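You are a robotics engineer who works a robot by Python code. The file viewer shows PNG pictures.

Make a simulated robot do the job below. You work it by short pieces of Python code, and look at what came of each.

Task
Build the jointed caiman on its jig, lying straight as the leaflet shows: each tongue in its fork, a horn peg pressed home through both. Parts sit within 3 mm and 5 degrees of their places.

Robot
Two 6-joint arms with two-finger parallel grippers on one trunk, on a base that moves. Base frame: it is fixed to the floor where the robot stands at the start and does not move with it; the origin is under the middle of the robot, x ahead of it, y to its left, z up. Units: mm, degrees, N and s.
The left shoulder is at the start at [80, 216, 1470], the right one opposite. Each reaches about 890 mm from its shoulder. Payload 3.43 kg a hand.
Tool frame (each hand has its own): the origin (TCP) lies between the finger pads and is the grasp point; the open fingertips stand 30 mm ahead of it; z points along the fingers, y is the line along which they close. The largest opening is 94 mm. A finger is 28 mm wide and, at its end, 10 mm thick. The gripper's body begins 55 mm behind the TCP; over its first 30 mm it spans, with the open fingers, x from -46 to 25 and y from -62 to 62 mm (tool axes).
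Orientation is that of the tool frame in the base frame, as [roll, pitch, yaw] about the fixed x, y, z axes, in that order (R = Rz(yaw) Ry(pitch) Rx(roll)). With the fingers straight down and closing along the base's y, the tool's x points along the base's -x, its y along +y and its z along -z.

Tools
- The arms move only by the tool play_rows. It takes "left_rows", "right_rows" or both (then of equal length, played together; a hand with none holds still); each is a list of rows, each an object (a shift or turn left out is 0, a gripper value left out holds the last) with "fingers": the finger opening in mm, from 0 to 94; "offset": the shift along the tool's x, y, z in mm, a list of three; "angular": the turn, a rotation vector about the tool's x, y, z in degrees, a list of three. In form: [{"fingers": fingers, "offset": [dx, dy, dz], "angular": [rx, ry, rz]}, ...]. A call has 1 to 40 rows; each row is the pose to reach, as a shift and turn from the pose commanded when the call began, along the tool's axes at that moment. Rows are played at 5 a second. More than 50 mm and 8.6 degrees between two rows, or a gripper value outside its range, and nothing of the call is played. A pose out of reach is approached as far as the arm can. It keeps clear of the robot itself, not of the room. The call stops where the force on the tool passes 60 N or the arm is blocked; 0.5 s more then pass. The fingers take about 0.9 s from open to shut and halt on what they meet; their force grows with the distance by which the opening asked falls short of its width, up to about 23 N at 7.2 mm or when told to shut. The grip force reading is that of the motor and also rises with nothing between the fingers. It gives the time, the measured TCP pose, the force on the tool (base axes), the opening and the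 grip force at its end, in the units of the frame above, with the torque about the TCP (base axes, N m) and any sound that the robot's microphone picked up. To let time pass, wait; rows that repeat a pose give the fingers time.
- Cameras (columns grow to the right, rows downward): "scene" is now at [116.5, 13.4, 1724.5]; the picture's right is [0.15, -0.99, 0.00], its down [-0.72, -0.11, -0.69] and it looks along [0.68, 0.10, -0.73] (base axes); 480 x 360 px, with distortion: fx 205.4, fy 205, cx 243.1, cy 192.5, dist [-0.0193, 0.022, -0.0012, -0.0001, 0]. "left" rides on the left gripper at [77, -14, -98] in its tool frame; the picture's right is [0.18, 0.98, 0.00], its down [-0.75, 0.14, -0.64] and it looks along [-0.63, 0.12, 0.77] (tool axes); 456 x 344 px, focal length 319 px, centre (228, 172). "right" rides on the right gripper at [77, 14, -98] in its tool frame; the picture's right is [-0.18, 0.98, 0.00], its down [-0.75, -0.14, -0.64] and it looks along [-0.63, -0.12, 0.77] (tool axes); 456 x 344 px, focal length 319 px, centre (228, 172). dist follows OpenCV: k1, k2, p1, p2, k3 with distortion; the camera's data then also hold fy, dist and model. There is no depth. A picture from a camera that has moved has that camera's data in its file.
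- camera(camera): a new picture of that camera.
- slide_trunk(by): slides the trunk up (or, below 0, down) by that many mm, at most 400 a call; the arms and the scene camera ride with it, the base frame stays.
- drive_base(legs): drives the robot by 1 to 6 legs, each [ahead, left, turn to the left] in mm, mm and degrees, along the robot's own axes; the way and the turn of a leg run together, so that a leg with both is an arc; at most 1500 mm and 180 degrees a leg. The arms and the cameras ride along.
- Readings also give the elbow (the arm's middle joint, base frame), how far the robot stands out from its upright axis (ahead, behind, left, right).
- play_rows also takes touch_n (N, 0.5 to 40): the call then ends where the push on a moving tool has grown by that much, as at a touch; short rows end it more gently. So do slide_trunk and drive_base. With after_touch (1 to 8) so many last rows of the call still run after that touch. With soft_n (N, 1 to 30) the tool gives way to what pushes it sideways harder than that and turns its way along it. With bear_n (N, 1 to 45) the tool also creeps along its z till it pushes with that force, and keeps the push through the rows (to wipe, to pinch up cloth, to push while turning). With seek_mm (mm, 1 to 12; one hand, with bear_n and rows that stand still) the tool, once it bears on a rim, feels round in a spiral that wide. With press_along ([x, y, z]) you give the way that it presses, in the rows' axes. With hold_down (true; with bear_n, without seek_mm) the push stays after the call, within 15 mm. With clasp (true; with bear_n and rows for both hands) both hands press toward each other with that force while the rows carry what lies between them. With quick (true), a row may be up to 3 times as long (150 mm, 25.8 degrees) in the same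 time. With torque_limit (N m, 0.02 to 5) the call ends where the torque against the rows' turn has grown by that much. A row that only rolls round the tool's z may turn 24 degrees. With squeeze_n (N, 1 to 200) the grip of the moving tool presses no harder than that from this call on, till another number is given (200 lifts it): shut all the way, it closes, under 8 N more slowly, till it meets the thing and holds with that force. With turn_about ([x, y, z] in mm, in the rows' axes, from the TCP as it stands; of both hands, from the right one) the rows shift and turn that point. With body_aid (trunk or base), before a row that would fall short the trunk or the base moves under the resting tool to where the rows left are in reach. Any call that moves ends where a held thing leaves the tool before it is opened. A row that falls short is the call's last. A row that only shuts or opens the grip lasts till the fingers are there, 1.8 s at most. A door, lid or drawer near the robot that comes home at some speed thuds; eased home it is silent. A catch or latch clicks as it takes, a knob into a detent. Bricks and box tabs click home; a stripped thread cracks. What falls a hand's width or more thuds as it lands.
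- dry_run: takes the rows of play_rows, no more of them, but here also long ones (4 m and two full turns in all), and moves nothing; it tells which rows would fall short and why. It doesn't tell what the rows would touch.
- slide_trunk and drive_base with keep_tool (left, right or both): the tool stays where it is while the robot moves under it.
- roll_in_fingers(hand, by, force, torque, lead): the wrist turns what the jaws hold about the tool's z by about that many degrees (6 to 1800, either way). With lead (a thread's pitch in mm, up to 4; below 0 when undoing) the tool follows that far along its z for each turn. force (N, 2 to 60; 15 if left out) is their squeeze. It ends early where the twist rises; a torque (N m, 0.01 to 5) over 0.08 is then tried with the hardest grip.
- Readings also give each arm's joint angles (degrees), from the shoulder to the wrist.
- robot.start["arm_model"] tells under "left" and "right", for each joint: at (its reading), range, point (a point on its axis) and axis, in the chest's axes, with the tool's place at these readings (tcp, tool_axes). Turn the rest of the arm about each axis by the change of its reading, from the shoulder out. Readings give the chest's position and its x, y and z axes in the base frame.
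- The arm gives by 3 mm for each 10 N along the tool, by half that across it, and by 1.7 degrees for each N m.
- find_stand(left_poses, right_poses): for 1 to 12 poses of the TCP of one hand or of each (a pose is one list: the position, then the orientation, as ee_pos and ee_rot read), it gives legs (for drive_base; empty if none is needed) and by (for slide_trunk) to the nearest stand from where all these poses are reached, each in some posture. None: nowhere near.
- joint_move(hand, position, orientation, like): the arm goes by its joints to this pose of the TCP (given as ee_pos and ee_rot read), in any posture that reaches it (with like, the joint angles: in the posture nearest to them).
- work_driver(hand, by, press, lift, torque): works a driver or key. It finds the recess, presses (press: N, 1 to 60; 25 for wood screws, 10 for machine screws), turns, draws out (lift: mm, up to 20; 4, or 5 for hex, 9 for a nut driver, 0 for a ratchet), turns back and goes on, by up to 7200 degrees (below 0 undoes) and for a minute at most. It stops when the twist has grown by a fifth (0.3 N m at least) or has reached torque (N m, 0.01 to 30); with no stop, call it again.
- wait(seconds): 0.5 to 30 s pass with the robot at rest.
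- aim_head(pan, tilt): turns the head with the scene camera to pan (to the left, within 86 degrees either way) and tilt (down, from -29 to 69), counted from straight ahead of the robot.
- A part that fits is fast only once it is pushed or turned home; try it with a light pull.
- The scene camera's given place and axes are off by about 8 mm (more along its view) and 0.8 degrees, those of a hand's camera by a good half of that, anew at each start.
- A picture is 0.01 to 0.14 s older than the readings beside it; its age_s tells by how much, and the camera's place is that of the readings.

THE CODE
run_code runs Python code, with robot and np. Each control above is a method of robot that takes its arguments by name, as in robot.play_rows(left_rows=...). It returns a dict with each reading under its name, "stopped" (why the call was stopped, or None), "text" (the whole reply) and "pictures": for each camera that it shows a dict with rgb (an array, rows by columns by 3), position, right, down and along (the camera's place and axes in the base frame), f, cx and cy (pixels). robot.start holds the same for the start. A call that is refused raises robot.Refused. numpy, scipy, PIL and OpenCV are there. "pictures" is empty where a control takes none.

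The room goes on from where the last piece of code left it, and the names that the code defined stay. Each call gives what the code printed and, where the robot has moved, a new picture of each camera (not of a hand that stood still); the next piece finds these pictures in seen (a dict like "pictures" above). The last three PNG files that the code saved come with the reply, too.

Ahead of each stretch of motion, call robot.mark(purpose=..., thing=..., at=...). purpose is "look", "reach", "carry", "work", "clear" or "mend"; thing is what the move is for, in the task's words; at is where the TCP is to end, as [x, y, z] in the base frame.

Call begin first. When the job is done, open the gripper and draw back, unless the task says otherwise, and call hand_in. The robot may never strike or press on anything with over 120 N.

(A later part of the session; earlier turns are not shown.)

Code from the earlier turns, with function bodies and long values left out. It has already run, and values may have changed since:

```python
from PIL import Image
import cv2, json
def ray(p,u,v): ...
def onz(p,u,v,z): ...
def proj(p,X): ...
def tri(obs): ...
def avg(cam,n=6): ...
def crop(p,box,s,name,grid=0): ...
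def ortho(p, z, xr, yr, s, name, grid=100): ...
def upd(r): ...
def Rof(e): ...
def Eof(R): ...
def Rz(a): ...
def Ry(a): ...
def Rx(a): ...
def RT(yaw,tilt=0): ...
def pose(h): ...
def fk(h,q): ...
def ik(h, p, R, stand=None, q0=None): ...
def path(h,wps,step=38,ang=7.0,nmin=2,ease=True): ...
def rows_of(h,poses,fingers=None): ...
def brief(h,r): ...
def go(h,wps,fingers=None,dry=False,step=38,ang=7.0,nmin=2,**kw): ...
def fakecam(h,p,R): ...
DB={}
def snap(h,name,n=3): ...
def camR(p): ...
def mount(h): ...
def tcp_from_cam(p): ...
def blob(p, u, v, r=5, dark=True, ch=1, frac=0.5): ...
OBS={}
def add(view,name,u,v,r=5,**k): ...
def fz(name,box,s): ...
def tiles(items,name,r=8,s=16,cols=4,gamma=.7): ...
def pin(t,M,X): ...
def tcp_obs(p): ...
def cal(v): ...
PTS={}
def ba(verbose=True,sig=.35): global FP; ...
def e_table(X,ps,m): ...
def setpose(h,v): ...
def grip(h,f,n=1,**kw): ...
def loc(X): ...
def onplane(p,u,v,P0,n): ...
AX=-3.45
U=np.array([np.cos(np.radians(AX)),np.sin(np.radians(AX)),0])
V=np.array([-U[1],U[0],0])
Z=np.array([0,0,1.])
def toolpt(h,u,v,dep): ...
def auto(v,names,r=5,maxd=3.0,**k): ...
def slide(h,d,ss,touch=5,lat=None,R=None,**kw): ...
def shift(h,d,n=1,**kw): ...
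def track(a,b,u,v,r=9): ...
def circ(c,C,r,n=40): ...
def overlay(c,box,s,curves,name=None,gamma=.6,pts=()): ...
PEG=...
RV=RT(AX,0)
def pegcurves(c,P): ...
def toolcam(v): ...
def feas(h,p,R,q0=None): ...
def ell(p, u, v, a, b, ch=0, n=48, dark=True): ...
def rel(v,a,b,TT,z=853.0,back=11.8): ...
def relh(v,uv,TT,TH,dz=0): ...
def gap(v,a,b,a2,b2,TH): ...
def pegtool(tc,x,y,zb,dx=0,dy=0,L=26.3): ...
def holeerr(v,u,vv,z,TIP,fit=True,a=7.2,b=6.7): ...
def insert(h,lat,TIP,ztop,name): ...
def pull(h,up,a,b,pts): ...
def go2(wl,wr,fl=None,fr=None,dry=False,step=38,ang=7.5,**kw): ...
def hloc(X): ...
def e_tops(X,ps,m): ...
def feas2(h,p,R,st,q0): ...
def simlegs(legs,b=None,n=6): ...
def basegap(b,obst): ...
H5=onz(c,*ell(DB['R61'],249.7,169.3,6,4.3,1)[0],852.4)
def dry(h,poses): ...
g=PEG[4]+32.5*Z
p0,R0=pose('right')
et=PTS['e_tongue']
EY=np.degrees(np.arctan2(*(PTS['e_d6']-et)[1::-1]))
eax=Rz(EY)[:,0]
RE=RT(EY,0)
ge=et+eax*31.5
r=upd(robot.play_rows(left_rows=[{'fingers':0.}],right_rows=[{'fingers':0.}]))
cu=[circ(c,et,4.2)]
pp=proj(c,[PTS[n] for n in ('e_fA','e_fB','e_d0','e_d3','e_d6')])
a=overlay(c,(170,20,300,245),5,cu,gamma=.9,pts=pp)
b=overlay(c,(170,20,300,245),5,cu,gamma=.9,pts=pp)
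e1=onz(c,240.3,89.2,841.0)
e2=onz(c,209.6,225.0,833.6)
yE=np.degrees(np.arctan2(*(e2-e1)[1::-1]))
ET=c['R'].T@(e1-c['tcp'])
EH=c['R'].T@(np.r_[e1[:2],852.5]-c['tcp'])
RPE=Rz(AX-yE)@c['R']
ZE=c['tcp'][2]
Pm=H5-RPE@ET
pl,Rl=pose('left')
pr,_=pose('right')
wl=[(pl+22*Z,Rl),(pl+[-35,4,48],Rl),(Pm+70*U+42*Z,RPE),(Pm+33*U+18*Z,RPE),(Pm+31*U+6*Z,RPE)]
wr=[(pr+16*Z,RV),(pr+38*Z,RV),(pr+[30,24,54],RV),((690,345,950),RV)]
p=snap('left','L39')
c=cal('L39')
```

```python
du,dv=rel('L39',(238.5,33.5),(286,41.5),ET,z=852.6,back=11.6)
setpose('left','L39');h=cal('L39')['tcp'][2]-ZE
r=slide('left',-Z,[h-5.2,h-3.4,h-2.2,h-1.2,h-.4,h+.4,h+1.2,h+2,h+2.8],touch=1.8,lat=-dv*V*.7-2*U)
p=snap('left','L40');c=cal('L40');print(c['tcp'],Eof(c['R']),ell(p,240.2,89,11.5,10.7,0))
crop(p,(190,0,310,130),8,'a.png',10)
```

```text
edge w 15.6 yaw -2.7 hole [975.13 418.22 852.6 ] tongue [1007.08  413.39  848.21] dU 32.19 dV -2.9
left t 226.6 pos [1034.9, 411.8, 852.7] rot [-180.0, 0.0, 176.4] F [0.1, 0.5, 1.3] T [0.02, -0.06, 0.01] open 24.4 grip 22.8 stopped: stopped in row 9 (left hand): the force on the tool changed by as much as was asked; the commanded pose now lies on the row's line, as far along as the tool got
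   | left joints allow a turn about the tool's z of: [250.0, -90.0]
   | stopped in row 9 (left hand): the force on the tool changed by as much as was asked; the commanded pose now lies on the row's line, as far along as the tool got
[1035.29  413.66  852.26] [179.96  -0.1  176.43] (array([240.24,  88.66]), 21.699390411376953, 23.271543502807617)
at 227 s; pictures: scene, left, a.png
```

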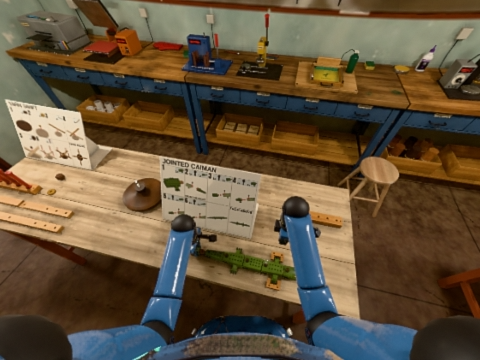

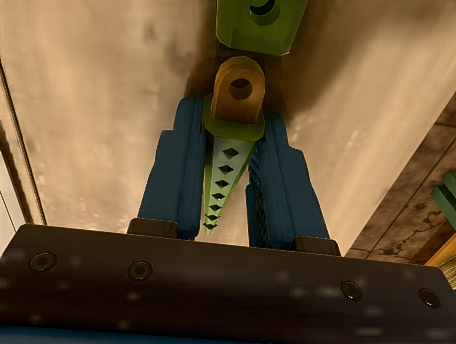

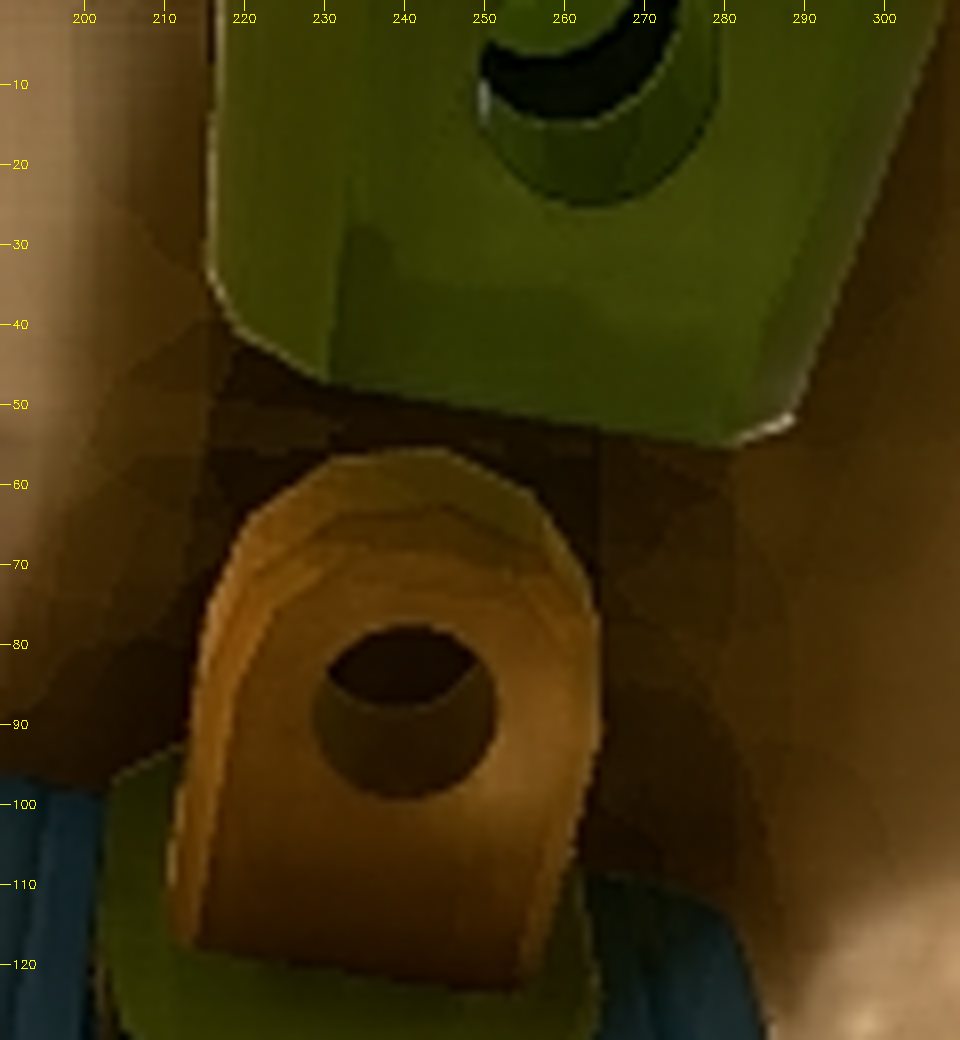

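```python
du,dv=relh('L40',(264.2,9.5),ET,EH);rel('L40',(230,47.2),(280.5,55.3),ET,z=851.7,back=11.6)
setpose('left','L40');D=du-1.5
r=slide('left',-U,[2.5,5,7.5,10,14,18,22,D-3,D-1.5,D],touch=4,lat=-dv*V*.85+.3*Z)
p=snap('left','L41');c=cal('L41');print(c['tcp'],Eof(c['R']))
crop(p,(185,60,295,170),9,'a.png',10)
```

```text
hole [974.93 417.44 851.76] tongue [1005.01  415.29  840.26] dU 30.16 dV -0.34
edge w 15.8 yaw -2.5 hole [975.2  417.68 851.7 ] tongue [1005.01  415.29  840.26] dU 29.9 dV -0.6
left t 228.9 pos [1009.2, 417.3, 854.4] rot [-180.0, 0.0, 176.4] F [0.2, -0.3, 1.4] T [-0.02, -0.02, -0.02] open 24.4 grip 22.4 stopped: None
   | left joints allow a turn about the tool's z of: [250.0, -80.0]
[1008.5   416.82  853.02] [179.97  -0.13 176.4 ]
at 229 s; pictures: scene, left, a.png
```

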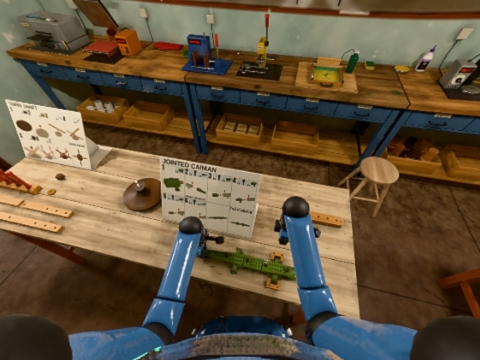

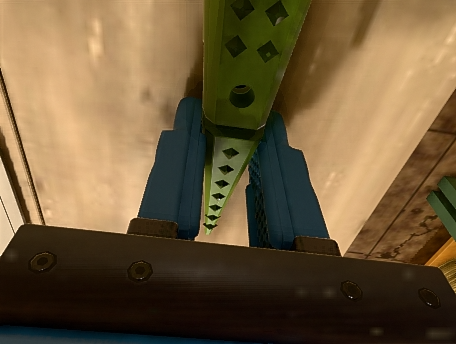

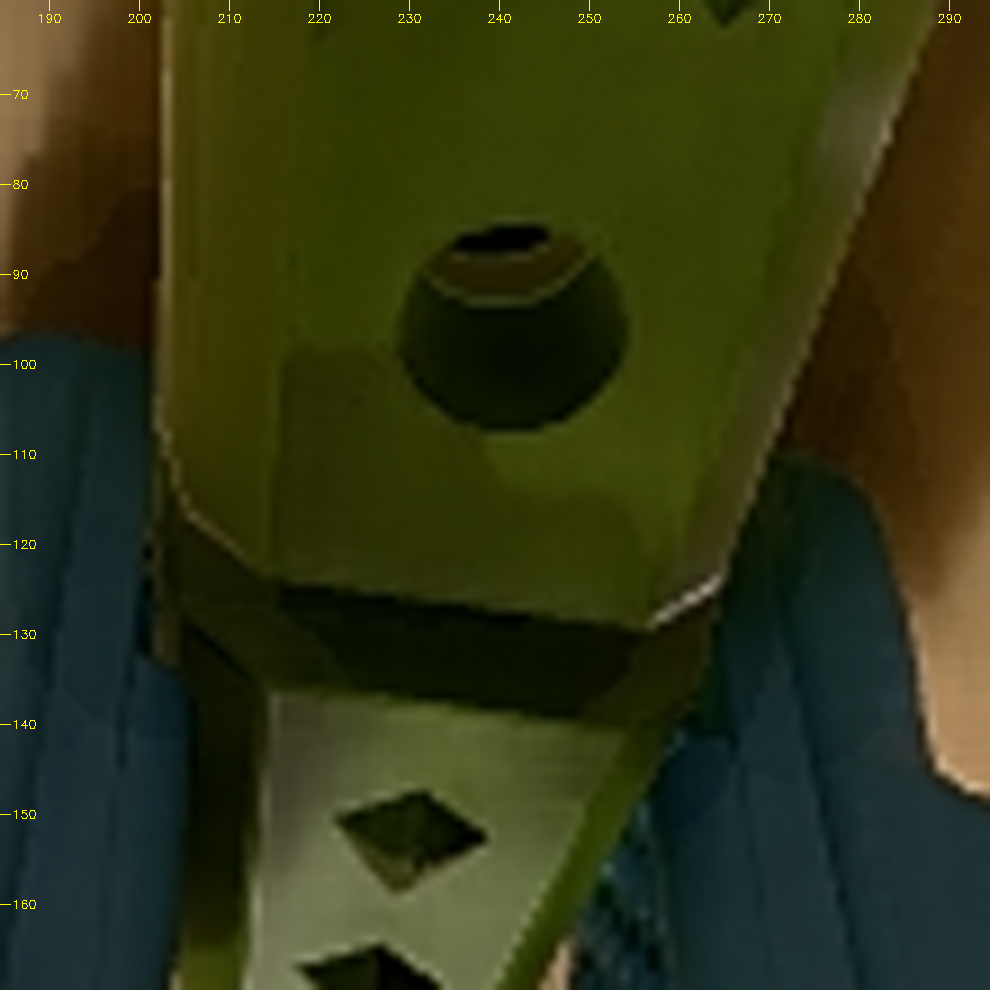

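```python
du,dv=relh('L41',(241.5,96),ET,EH);g,l=gap('L41',(214,123.7),(256,129.7),(214,135.7),(254,141),EH)
setpose('left','L41');d=(du+g-2.7)/2
slide('left',-U,[d*.45,d*.85],touch=4,lat=-(dv+l)/2*V*.5)
p=snap('left','L42');e=ell(p,240.3,102,12.5,11.3,1);print(e);relh('L42',e[0],ET,EH)
crop(p,(185,60,295,170),9,'a.png',10)
```

```text
hole [975.2  418.01 852.54] tongue [978.21 418.45 841.04] dU 2.98 dV 0.62
gap 5.01 lateral 0.58 widths 15.4 15.0 yaws -3.1 -2.7
left t 229.6 pos [1005.2, 416.3, 853.4] rot [-180.0, 0.0, 176.4] F [0.8, -0.3, 1.0] T [0.02, -0.03, -0.02] open 24.4 grip 22.6 stopped: None
   | left joints allow a turn about the tool's z of: [250.0, -80.0]
(array([238.65, 105.44]), 21.959823608398438, 24.467853546142578)
hole [975.33 417.53 851.95] tongue [974.76 418.46 840.45] dU -0.62 dV 0.89
at 230 s; pictures: scene, left, a.png
```

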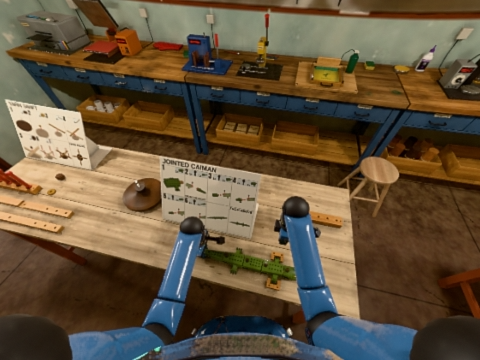

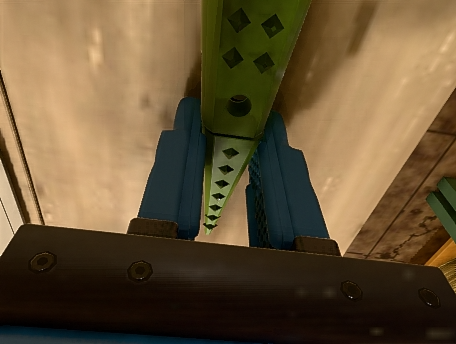

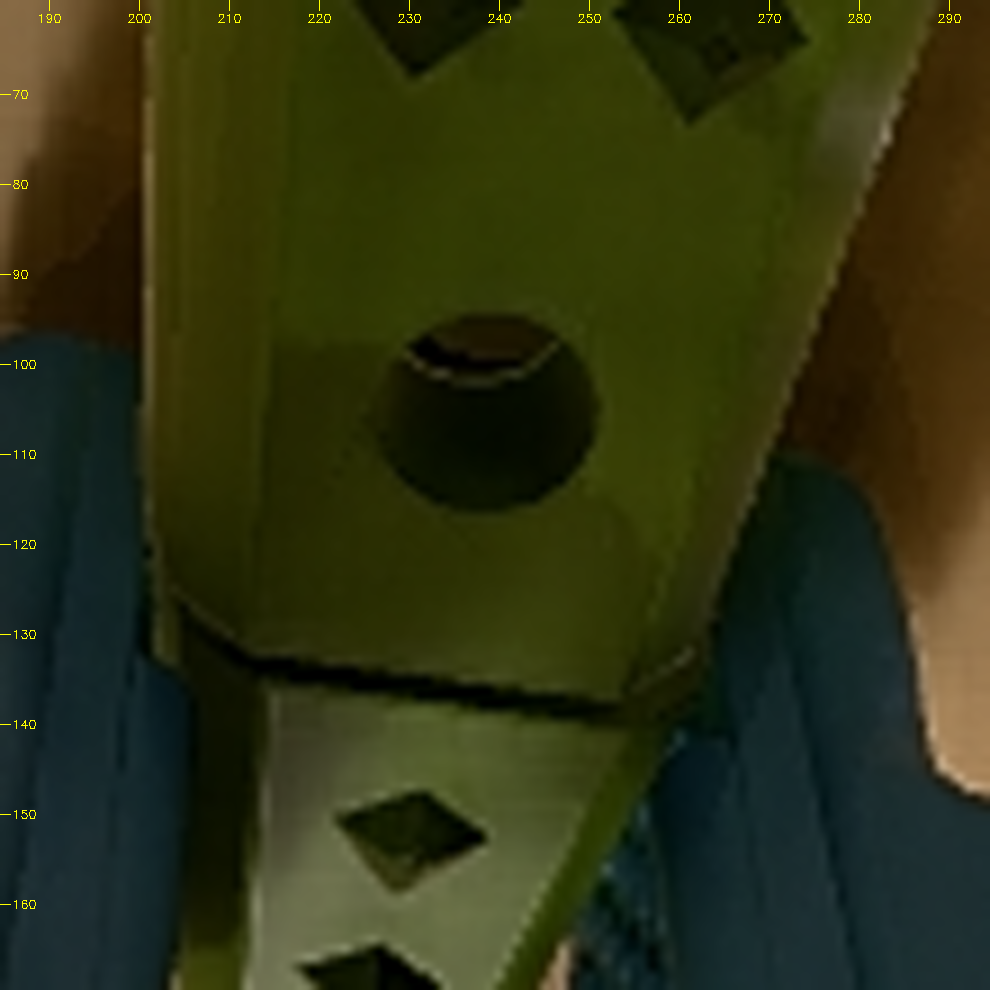

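```python
print(pose('left'),pose('right'))
print(H5,U,V)
```

```text
(array([1005.2,  416.3,  853.4]), array([[-1.  ,  0.06, -0.  ],
       [ 0.06,  1.  , -0.  ],
       [ 0.  , -0.  , -1.  ]])) (array([690.4, 344.1, 947.3]), array([[-1.  ,  0.06, -0.  ],
       [ 0.06,  1.  ,  0.  ],
       [ 0.  ,  0.  , -1.  ]]))
[976.57 416.83 852.4 ] [ 1.   -0.06  0.  ] [0.06 1.   0.  ]
at 230 s; pictures: none, as the robot has not moved
```

```python
snap('left','L43')
c=cal('L43')
Image.fromarray(cv2.resize(c['rgb'],None,fx=2,fy=2,interpolation=cv2.INTER_CUBIC)).save('a.png')
q=proj(c,H5);print(q)
u,v=np.array(q).ravel()[:2].astype(int)
overlay(c,(max(u-50,0),max(v-45,0),min(u+50,456),min(v+45,344)),8,[circ(c,H5,4.2)],'b.png')
r=robot.camera(camera='scene');Image.fromarray(cv2.resize(r['pictures']['scene']['rgb'],None,fx=2,fy=2,interpolation=cv2.INTER_CUBIC)).save('c.png')
print(ET,EH)
```

```text
[[236.19 109.07]]
[30.3  -0.27 12.05] [30.28 -0.26  0.55]
at 230 s; pictures: a.png, b.png, c.png
```

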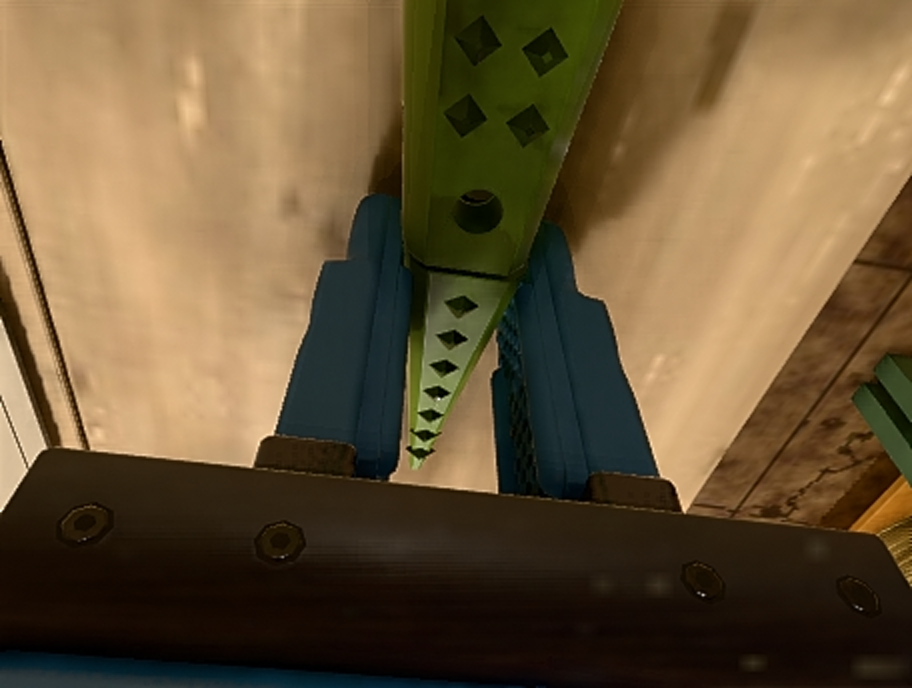

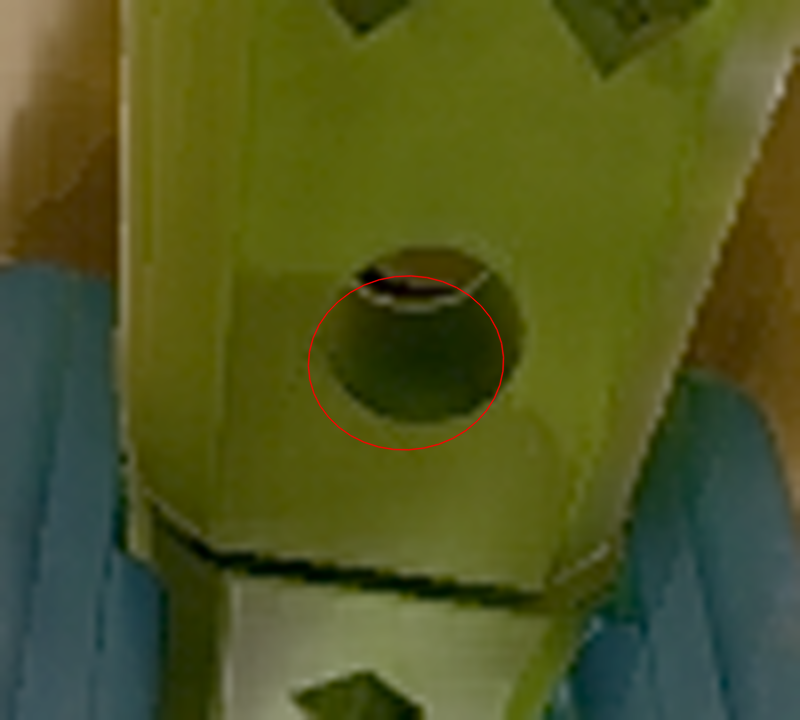

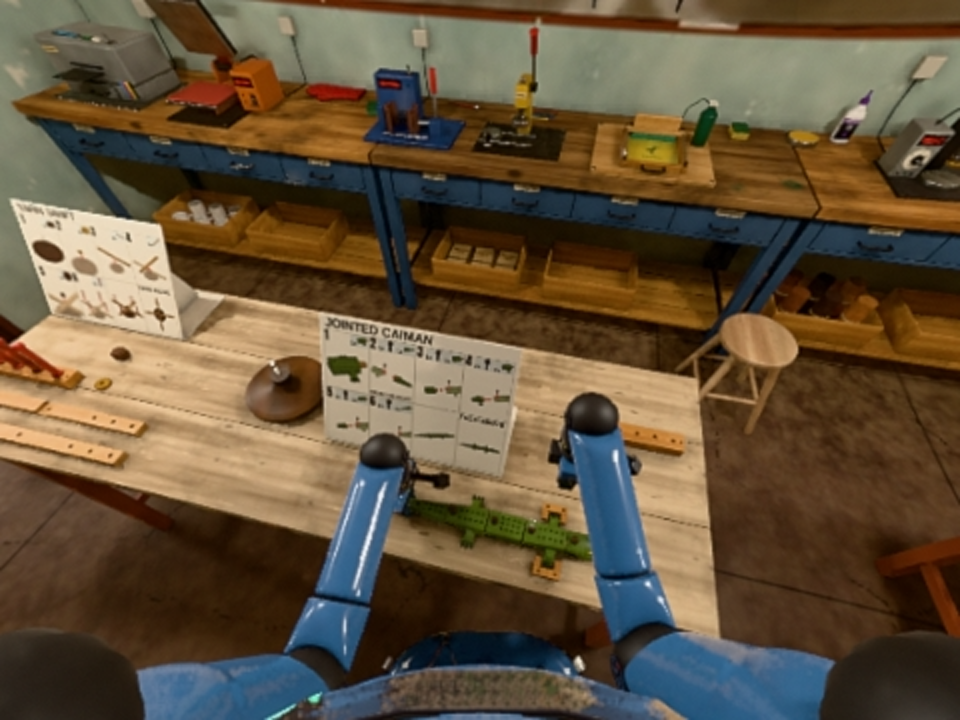

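```python
p0,R0=pose('left')
p1=p0-0.7*V+0.3*U
robot.mark(purpose='carry',thing='tail tip',at=[float(x) for x in p1])
rows=rows_of('left',[(p1,R0),(p1,R0)])
r=upd(robot.play_rows(left_rows=rows));brief('left',r)
snap('left','L44')
c=cal('L44')
print(cal('L43')['tcp'],c['tcp'])
print(track('L43','L44',239,105,9)-[239,105])
overlay(c,(186,64,286,154),8,[],'b.png')
```

```text
left t 230.1 pos [1003.6, 415.2, 853.2] rot [-180.0, -0.1, 176.4] F [0.4, 0.4, 1.2] T [0.02, -0.03, 0.0] open 24.4 grip 22.7 stopped: None
   | left joints allow a turn about the tool's z of: [250.0, -80.0]
[1005.03  416.82  852.48] [1003.94  415.64  852.43]
[2.65 0.15]
at 230 s; pictures: scene, b.png
```

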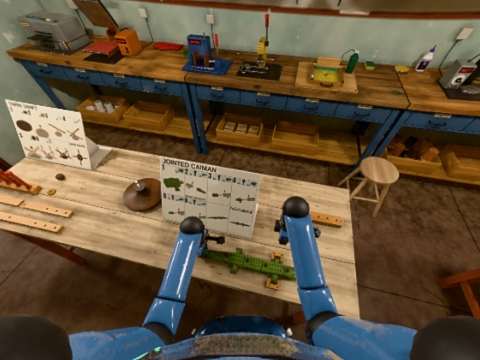

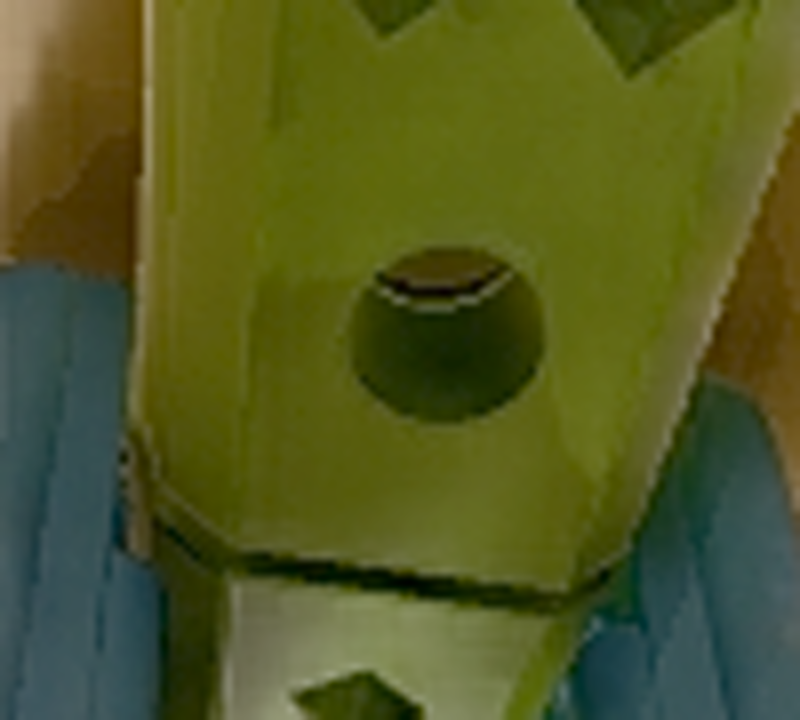

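```python
c=cal('L44')
q=ell(DB['L44'],241.5,105.3,12,11,1)[0];H5=onz(c,*q,852.4);print(q,H5)
p0,R0=pose('left')
wl=[(p0+Z*55,R0),(np.array([1190,432,945.]),R0)]
wr=[(np.array([790,392,947.]),RV),(np.array([H5[0]+0.5,H5[1],938.]),RV)]
go2(wl,wr,fl=44,dry=True)
print(RV,pose('right'))
```

```text
[241.47 105.34] [973.85 417.28 852.4 ]
9 every row is in reach
[[-1.    0.06  0.  ]
 [ 0.06  1.    0.  ]
 [ 0.    0.   -1.  ]] (array([690.3, 344.2, 947.3]), array([[-1.  ,  0.06, -0.  ],
       [ 0.06,  1.  ,  0.  ],
       [ 0.  ,  0.  , -1.  ]]))
at 230 s; pictures: scene
```

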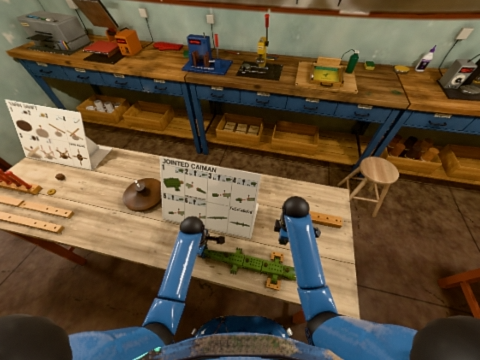

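```python
robot.mark(purpose='clear',thing='tail tip',at=[1190,432,945])
grip('left',44)
snap('left','L45')
print(track('L44','L45',241,105,9)-[241,105],track('L44','L45',226,170,7)-[226,170])
overlay(cal('L45'),(186,64,286,184),7,[],'b.png')
p0,R0=pose('left')
wl=[(p0+Z*55,R0),(np.array([1190,432,945.]),R0)]
wr=[(np.array([790,392,947.]),RV),(np.array([975.0,417.2,938.]),RV)]
robot.mark(purpose='carry',thing='horn peg',at=[975.0,417.2,938.])
a=path('left',wl,30,7.5);b=path('right',wr,30,7.5,nmin=len(a));a=path('left',wl,30,7.5,nmin=len(b))
print(len(a),len(b),[np.round(x[0]) for x in a])
r=upd(robot.play_rows(left_rows=rows_of('left',a,44),right_rows=rows_of('right',b)));brief('left',r);brief('right',r)
snap('right','R60')
c=cal('R60');print(proj(c,H5))
Image.fromarray(cv2.resize(c['rgb'],None,fx=2,fy=2,interpolation=cv2.INTER_CUBIC)).save('a.png')
```

```text
left t 230.9 pos [1003.6, 415.0, 852.9] rot [179.9, -0.1, 176.4] F [-0.1, 0.2, 0.4] T [0.01, 0.01, 0.01] open 44.1 grip 0.1 stopped: None
   | left_mean force: [-0.06, 0.15, 0.61]
   | right_mean force: [0.1, -0.44, 0.08]
   | left joints allow a turn about the tool's z of: [250.0, -80.0]
[0.98 0.27] [0.43 0.43]
11 11 [array([1004.,  415.,  868.]), array([1004.,  415.,  896.]), array([1004.,  415.,  910.]), array([1009.,  416.,  919.]), array([1022.,  417.,  926.]), array([1041.,  418.,  932.]), array([1065.,  421.,  937.]), array([1095.,  423.,  941.]), array([1130.,  427.,  944.]), array([1169.,  430.,  945.]), array([1190.,  432.,  945.])]
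left t 233.7 pos [1191.4, 432.8, 947.2] rot [179.9, -0.1, 176.4] F [0.4, 0.1, 0.1] T [0.01, 0.0, -0.03] open 44.1 grip 0.0 stopped: None
   | left joints allow a turn about the tool's z of: [220.0, -110.0]
   | right joints allow a turn about the tool's z of: [200.0, -140.0]
right t 233.7 pos [974.1, 419.0, 940.9] rot [179.9, -0.1, 176.6] F [-0.8, 0.3, 0.3] T [0.01, -0.04, 0.0] open 14.8 grip 23.0 stopped: None
   | left joints allow a turn about the tool's z of: [220.0, -110.0]
   | right joints allow a turn about the tool's z of: [200.0, -140.0]
[[226.2   78.21]]
at 234 s; pictures: scene, right, left, b.png, a.png
```

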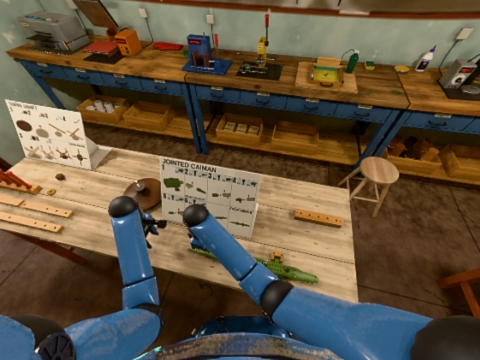

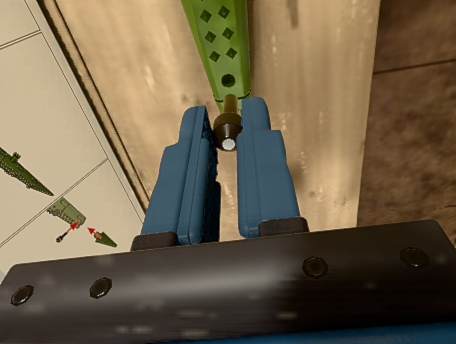

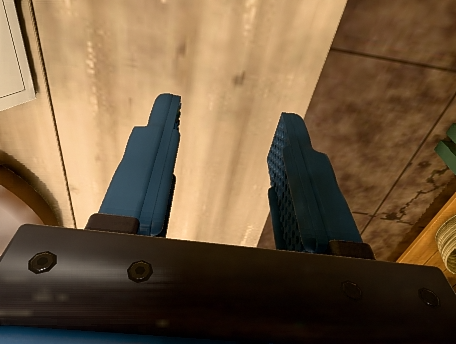

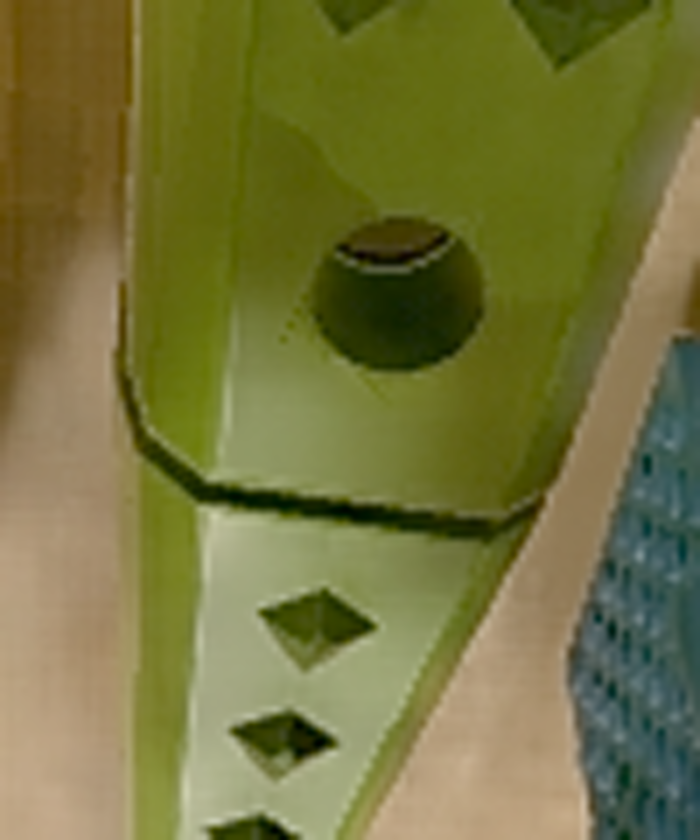

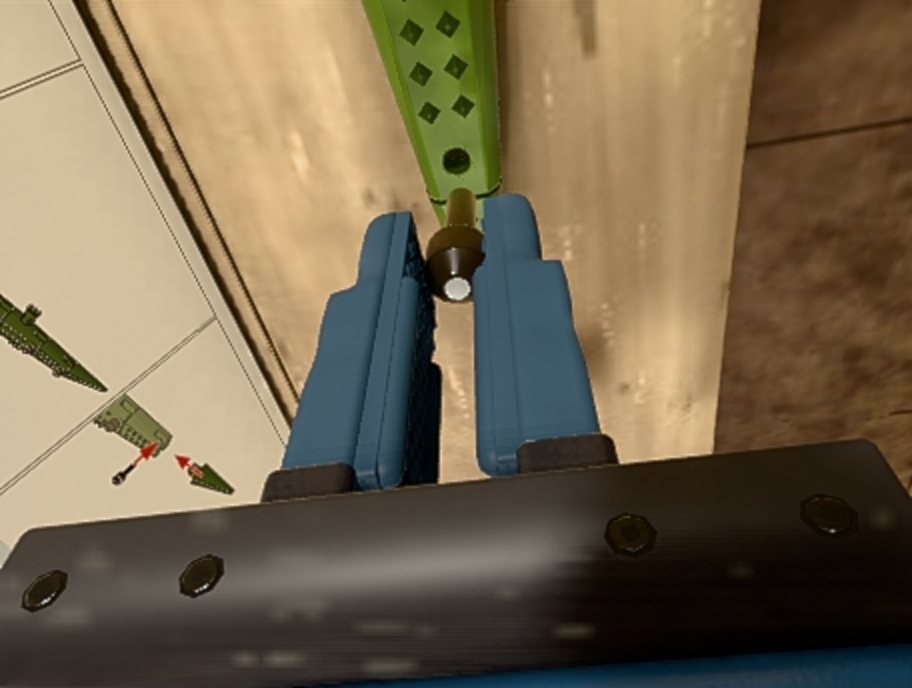

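```python
tc=toolcam('R60')
q=ell(DB['R60'],228,80,7,6.5,1)[0];print(q)
H=holeerr('R60',228,80,852.4,np.array([0.5,0,63.5]))
ims=[overlay(tc,(200,62,260,162),8,pegtool(tc,x,y,zb)+[circ(cal('R60'),H,4.2)]) for x,y,zb in [(0,0,33),(0.3,0,34)]]+[overlay(tc,(200,62,260,162),8,[])]
Image.fromarray(np.hstack(ims)).save('a.png')
print([k for k in DB if k[0]=='R'][-14:])
```

```text
[227.85  80.29]
px [227.89  80.28] hole [975.38 417.97 852.4 ] tip [973.98 419.09 877.41] hole-tip [  1.4   -1.12 -25.01]
['R61', 'R62', 'R63', 'R64', 'R65', 'R66', 'R67', 'R68', 'R69', 'R70', 'R71', 'R72', 'R73', 'R74']
at 234 s; pictures: a.png
```

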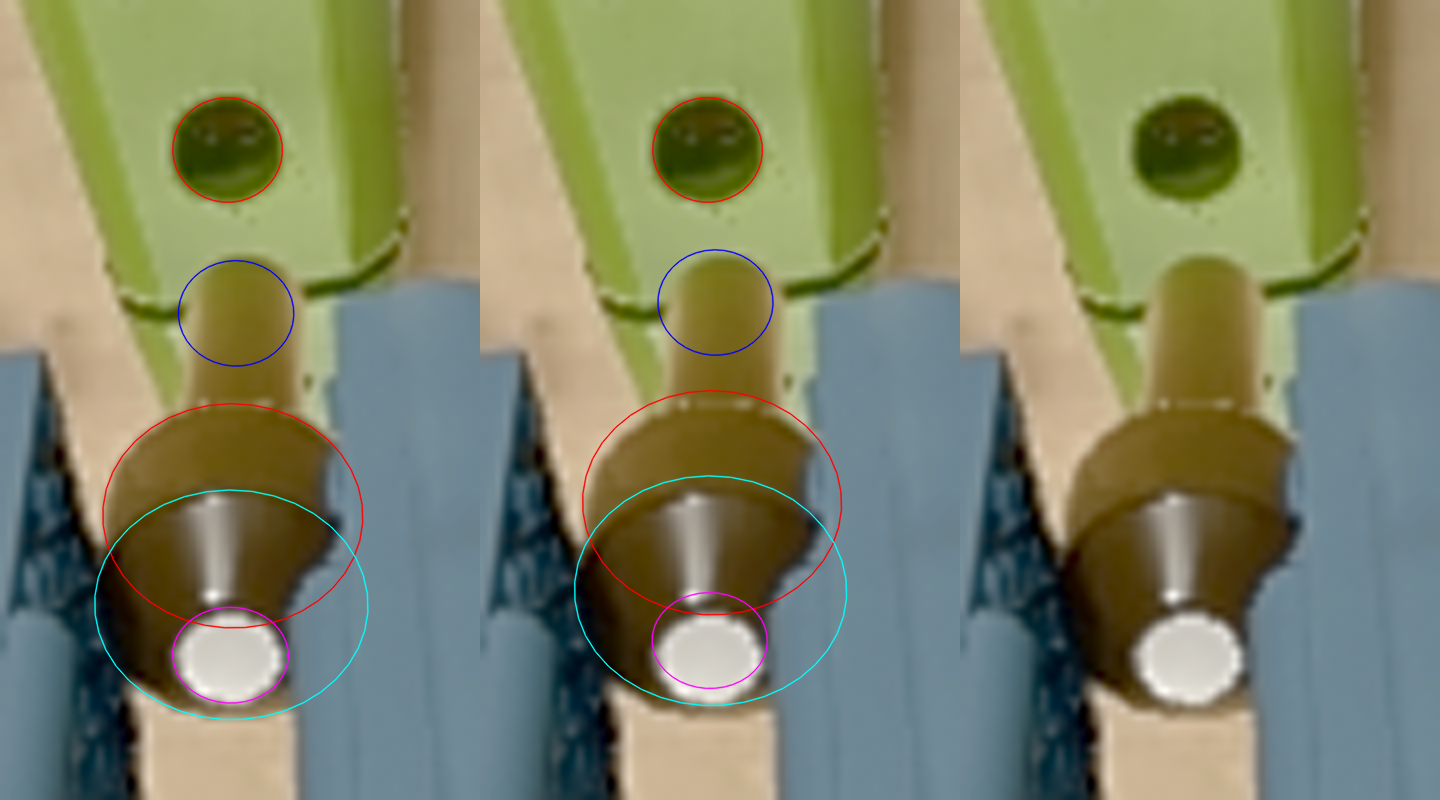

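```python
TIP=np.array([0.4,0.4,63.])
c=cal('R60');T=c['tcp']+c['R']@TIP
d=H-T;print(d)
p0,R0=pose('right')
dd=np.array([0.7*d[0],0.7*d[1],d[2]+4.5])
robot.mark(purpose='carry',thing='horn peg',at=[float(x) for x in p0+dd])
rows=rows_of('right',[(p0+dd*np.array([a,a,b]),R0) for a,b in [(0.6,0.45),(1,0.8),(1,0.95),(1,1),(1,1)]])
r=upd(robot.play_rows(right_rows=rows));brief('right',r)
snap('right','R80')
c=cal('R80');print(proj(c,H))
overlay(c,(200,72,260,162),9,[circ(c,H,4.2)]+pegtool(toolcam('R80'),0,0,33,.4,.4)[3:],'a.png')
```

```text
[  1.27  -1.51 -25.51]
right t 234.9 pos [976.3, 416.2, 917.7] rot [179.9, -0.1, 176.6] F [0.5, 0.3, -0.6] T [0.01, 0.0, 0.0] open 14.8 grip 23.4 stopped: None
   | right joints allow a turn about the tool's z of: [200.0, -140.0]
[[231.53  95.18]]
at 235 s; pictures: scene, right, a.png
```

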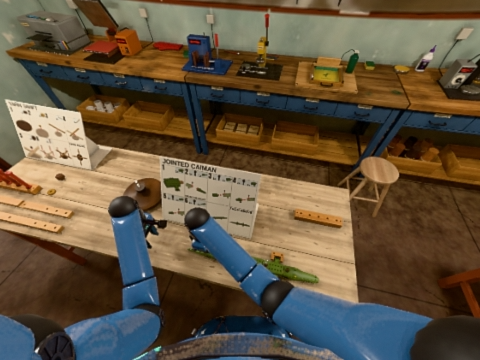

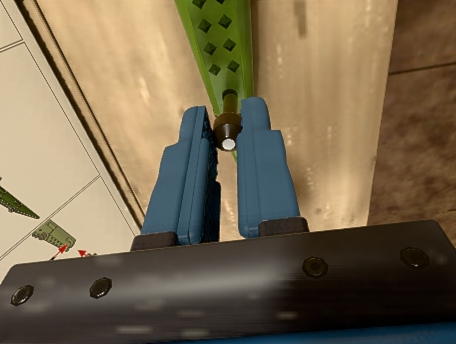

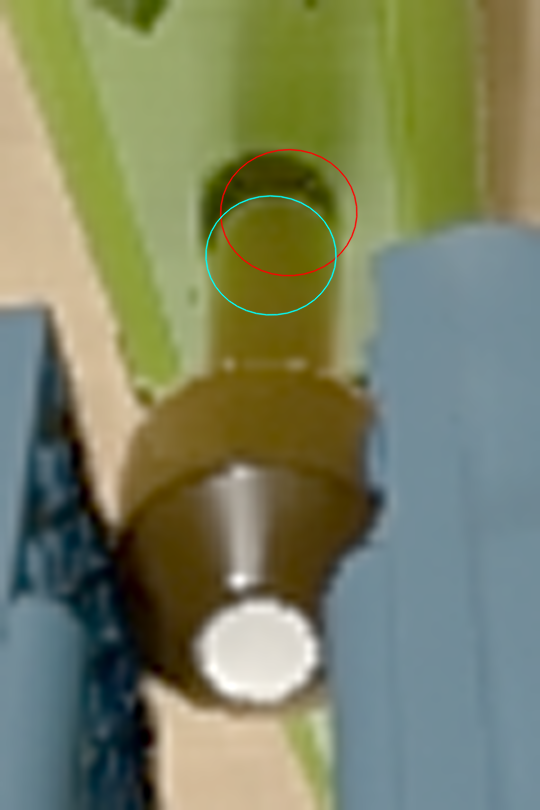

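```python
H=holeerr('R80',229.5,95.4,852.4,TIP,fit=False)
c=cal('R80');print(c['tcp'])
overlay(c,(200,72,260,162),9,[circ(c,H,4.2)],'a.png');
```

```text
px (229.5, 95.4) hole [975.24 416.85 852.4 ] tip [974.92 416.99 854.82] hole-tip [ 0.32 -0.15 -2.42]
[975.4  416.47 917.82]
at 235 s; pictures: a.png
```

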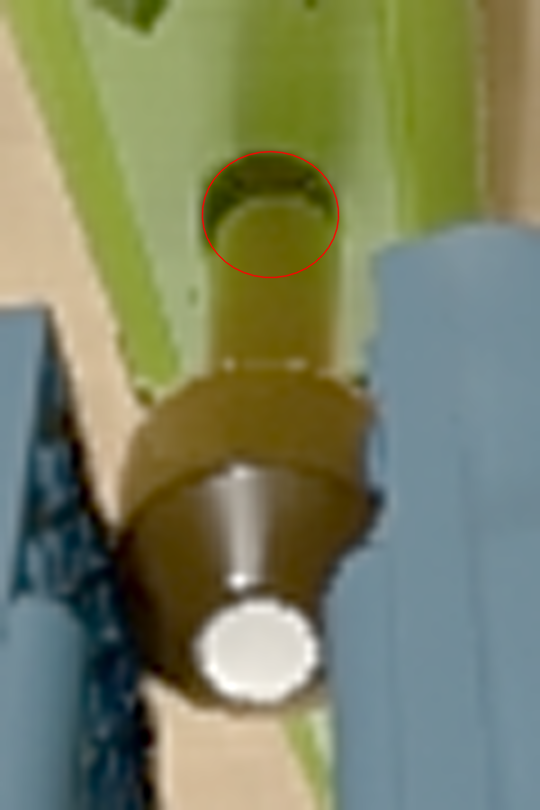

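```python
p0,R0=pose('right')
robot.mark(purpose='work',thing='horn peg',at=[float(p0[0]),float(p0[1]),885.])
D=(p0+R0@TIP)[2]-(852.4-18);print(D)
r=slide('right',-Z,[1.2,2.5,4.5,6.5,8.5,11,13.5,16,18.3,D],touch=6,lat=[0.1,0,0])
if not r['stopped']:
    p0,R0=pose('right'); rest=(p0+R0@TIP)[2]-(852.4-30)
    r=slide('right',-Z,list(np.linspace(0,rest+9.5,13)[1:]),touch=24)
print(r['text'][:900])
snap('right','R81')
Image.fromarray(cv2.resize(DB['R81']['rgb'][0:200,130:330],None,fx=4,fy=4,interpolation=cv2.INTER_CUBIC)).save('a.png')
```

```text
20.301588170409104
right t 237.2 pos [975.6, 417.4, 899.4] rot [179.9, -0.1, 176.6] F [-0.5, 0.6, 5.2] T [-0.02, -0.02, -0.01] open 14.8 grip 23.4 stopped: None
   | right joints allow a turn about the tool's z of: [200.0, -140.0]
right t 239.8 pos [976.0, 417.0, 884.3] rot [179.8, 0.0, 176.6] F [-3.3, 3.9, 22.2] T [0.19, 0.12, -0.03] open 14.8 grip 23.0 stopped: None
   | right joints allow a turn about the tool's z of: [200.0, -140.0]
   | heard: snap
time_s: 239.8
left_ee_pos: [1191.1, 435.3, 947.1]
left_ee_rot: [-179.9, 0.0, 176.4]
left_force: [0.5, -0.2, -1.0]
left_ft_torque: [-0.02, -0.01, -0.04]
left_opening: 44.1
left_grip_force: 0.1
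left_joint angles: [21.1, 5.3, 0.0, 105.7, 0.1, -111.2, 55.5]
left_elbow: [1037.4, 697.9, 1071.9]
right_ee_pos: [976.0, 417.0, 884.3]
right_ee_rot: [179.8, 0.0, 176.6]
right_force: [-3.3, 3.9, 22.2]
right_ft_torque: [0.19, 0.12, -0.03]
right_opening: 14.8
right_grip_force: 23.0
right_joint angles: [-46.4, 21.7, 0.0, 71.8, 0.1, -93.6, -30.4]
right_elbow: [712.6, 592.9, 1105.0]
right joints allow a turn about the tool's z of: [200.0, -140.0]
trunk travel left (down, up): [-760.0, 80.0]
robot x, y, heading: [772.7, 801.1, -80.5]
stands out: [485.0, 383.0, 401.0, 368.0]
chest position: [770.1, 803.9, 1429.2]
chest axes: [[0.1691, -0.9856, 0.0022], [0.9856, 0.1691, 0.0008], [-0.0011, 0.002, 1.0]]
head pa
at 240 s; pictures: scene, right, a.png
```

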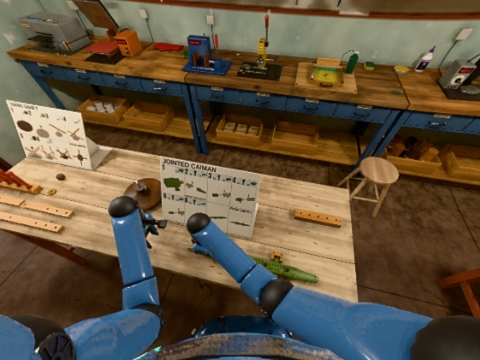

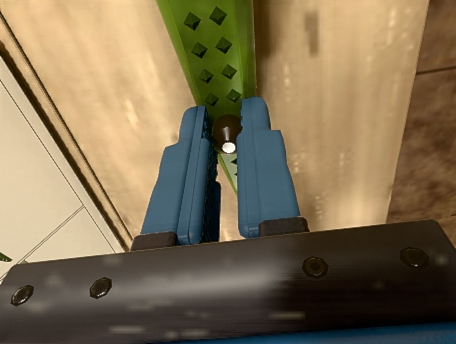

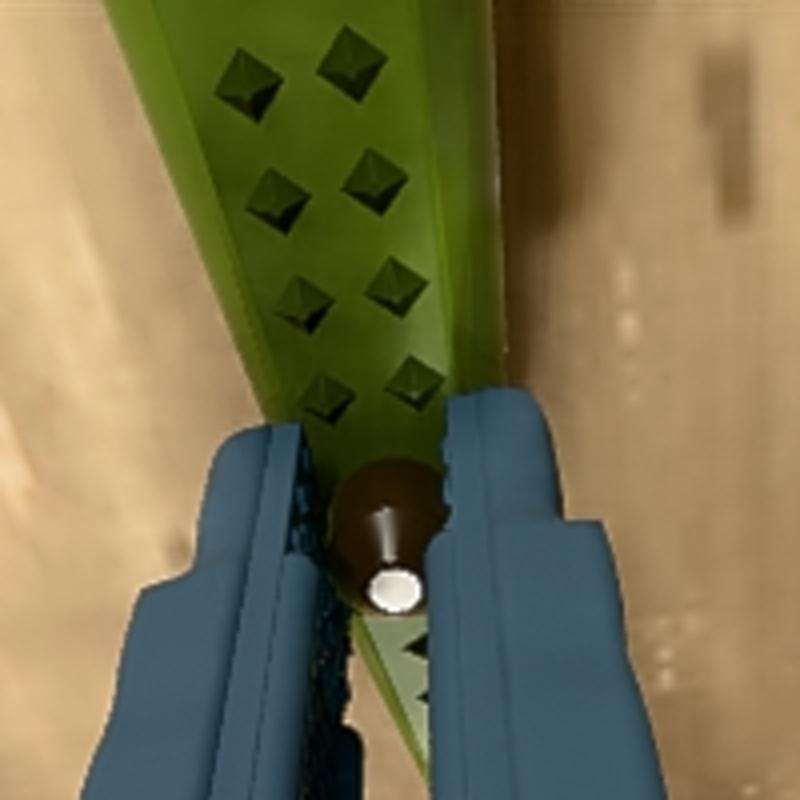

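```python
p0,R0=pose('right')
robot.mark(purpose='work',thing='horn peg',at=[float(p0[0]),float(p0[1]),888.])
pull('right',11.5,'R81','R82',[('peg',228.5,147.5),('tail scute',212,99),('tail scute2',229,72),('tail far',192,21),('tip',234,168),('table',311,35)])
Image.fromarray(np.hstack([cv2.resize(DB[k]['rgb'][0:200,160:330],None,fx=4,fy=4,interpolation=cv2.INTER_CUBIC) for k in ('R81','R82')])).save('a.png')
```

```text
right t 241.3 pos [974.7, 417.0, 884.1] rot [179.8, 0.0, 176.6] F [0.2, 0.1, -1.5] T [0.02, -0.09, 0.0] open 14.8 grip 23.2 stopped: None
   | left_mean force: [0.14, -0.51, 0.23]
   | right_mean force: [0.13, -0.23, -0.89]
   | right joints allow a turn about the tool's z of: [200.0, -140.0]
[976.3  416.31 884.2 ] [975.45 416.86 884.76]
peg [-0.03  0.01]
tail scute [-0.19  0.02]
tail scute2 [-0.44  0.08]
tail far [-0.42  0.15]
tip [ 0.41 -0.3 ]
table [0.9  1.46]
at 241 s; pictures: scene, a.png
```

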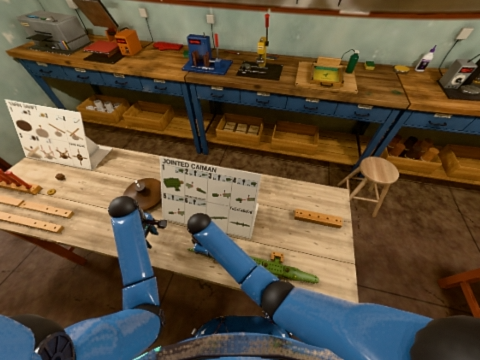

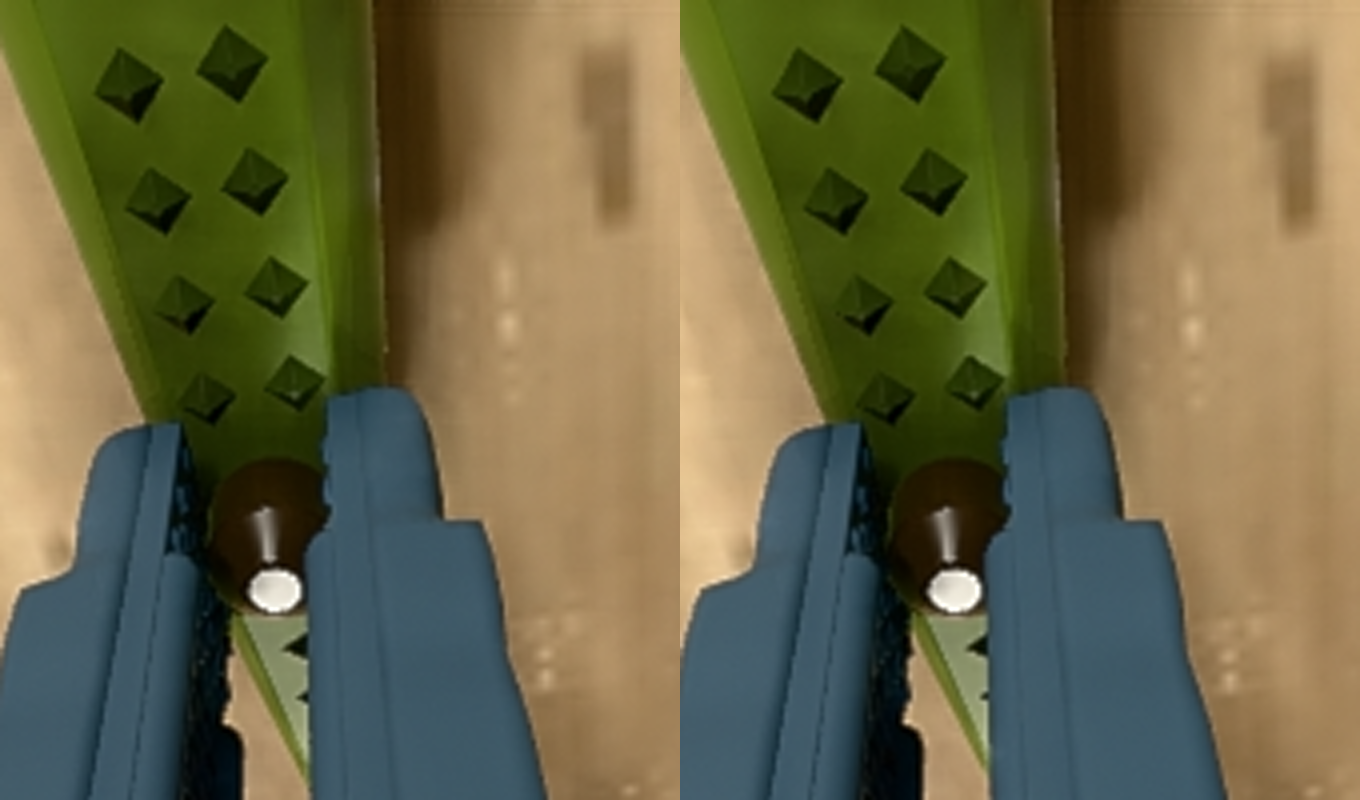

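```python
p0,R0=pose('right')
rows=rows_of('right',[(p0+Z*s,R0) for s in (0.8,1.6,1.6,1.6)])
r=upd(robot.play_rows(right_rows=rows));brief('right',r)
snap('right','R83');print(cal('R83')['tcp'])
for nm,u,v in [('peg',228.5,147.5),('tail scute',212,99),('tail scute2',229,72),('tail far',192,21),('tip',234,168),('table',311,35),('table2',286,80)]: print(nm,track('R81','R83',u,v,7)-[u,v])
```

```text
right t 242.2 pos [975.3, 417.2, 886.6] rot [179.9, 0.0, 176.6] F [0.0, 0.6, -1.4] T [0.02, -0.06, -0.01] open 14.8 grip 23.0 stopped: None
   | left_mean force: [-0.02, 0.02, -0.31]
   | right_mean force: [-0.32, -0.38, -1.36]
   | right joints allow a turn about the tool's z of: [200.0, -140.0]
[974.81 416.37 887.37]
peg [-0.02  0.05]
tail scute [-0.25 -0.24]
tail scute2 [-0.44 -0.03]
tail far [-0.58  0.04]
tip [ 0.34 -0.17]
table [0.59 0.63]
table2 [ 1.36 -0.82]
at 242 s; pictures: scene
```

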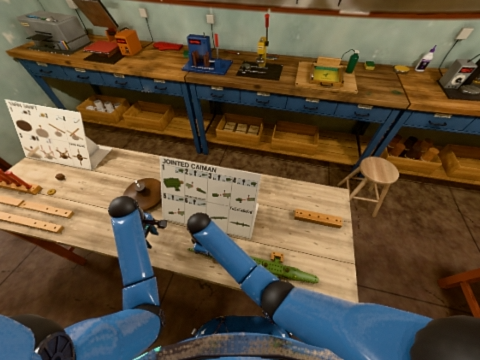

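```python
p0,R0=pose('right')
robot.mark(purpose='clear',thing='horn peg',at=[945.,421.,950.])
rows=rows_of('right',[(p0-Z*1.4,R0),(p0-Z*2.5,R0),(p0-Z*2.5,R0)])
rows+= [dict(rows[-1],fingers=34.)]
r=upd(robot.play_rows(right_rows=rows));brief('right',r)
p0,R0=pose('right')
ps=path('right',[(p0+Z*32,R0),(np.array([945,421,950.]),R0)],25,7)
rows=rows_of('right',ps)
for i,x in enumerate(rows): x['fingers']=float(min(80,34+max(0,i-1)*23))
r=upd(robot.play_rows(right_rows=rows));brief('right',r)
snap('right','R84')
Image.fromarray(cv2.resize(DB['R84']['rgb'],None,fx=2.5,fy=2.5,interpolation=cv2.INTER_CUBIC)).save('a.png')
```

```text
right t 243.5 pos [975.5, 416.7, 882.7] rot [-179.9, 0.1, 176.6] F [-0.2, -0.1, 0.5] T [0.03, -0.02, 0.0] open 33.6 grip 0.1 stopped: None
   | left_mean force: [0.16, -0.14, -0.26]
   | right_mean force: [-0.05, 0.04, 0.18]
   | right joints allow a turn about the tool's z of: [200.0, -140.0]
right t 245.1 pos [945.1, 420.0, 950.3] rot [-180.0, 0.0, 176.6] F [-0.1, 0.1, 0.7] T [0.01, 0.01, 0.0] open 79.3 grip 0.1 stopped: None
   | right joints allow a turn about the tool's z of: [200.0, -140.0]
at 245 s; pictures: scene, right, a.png
```

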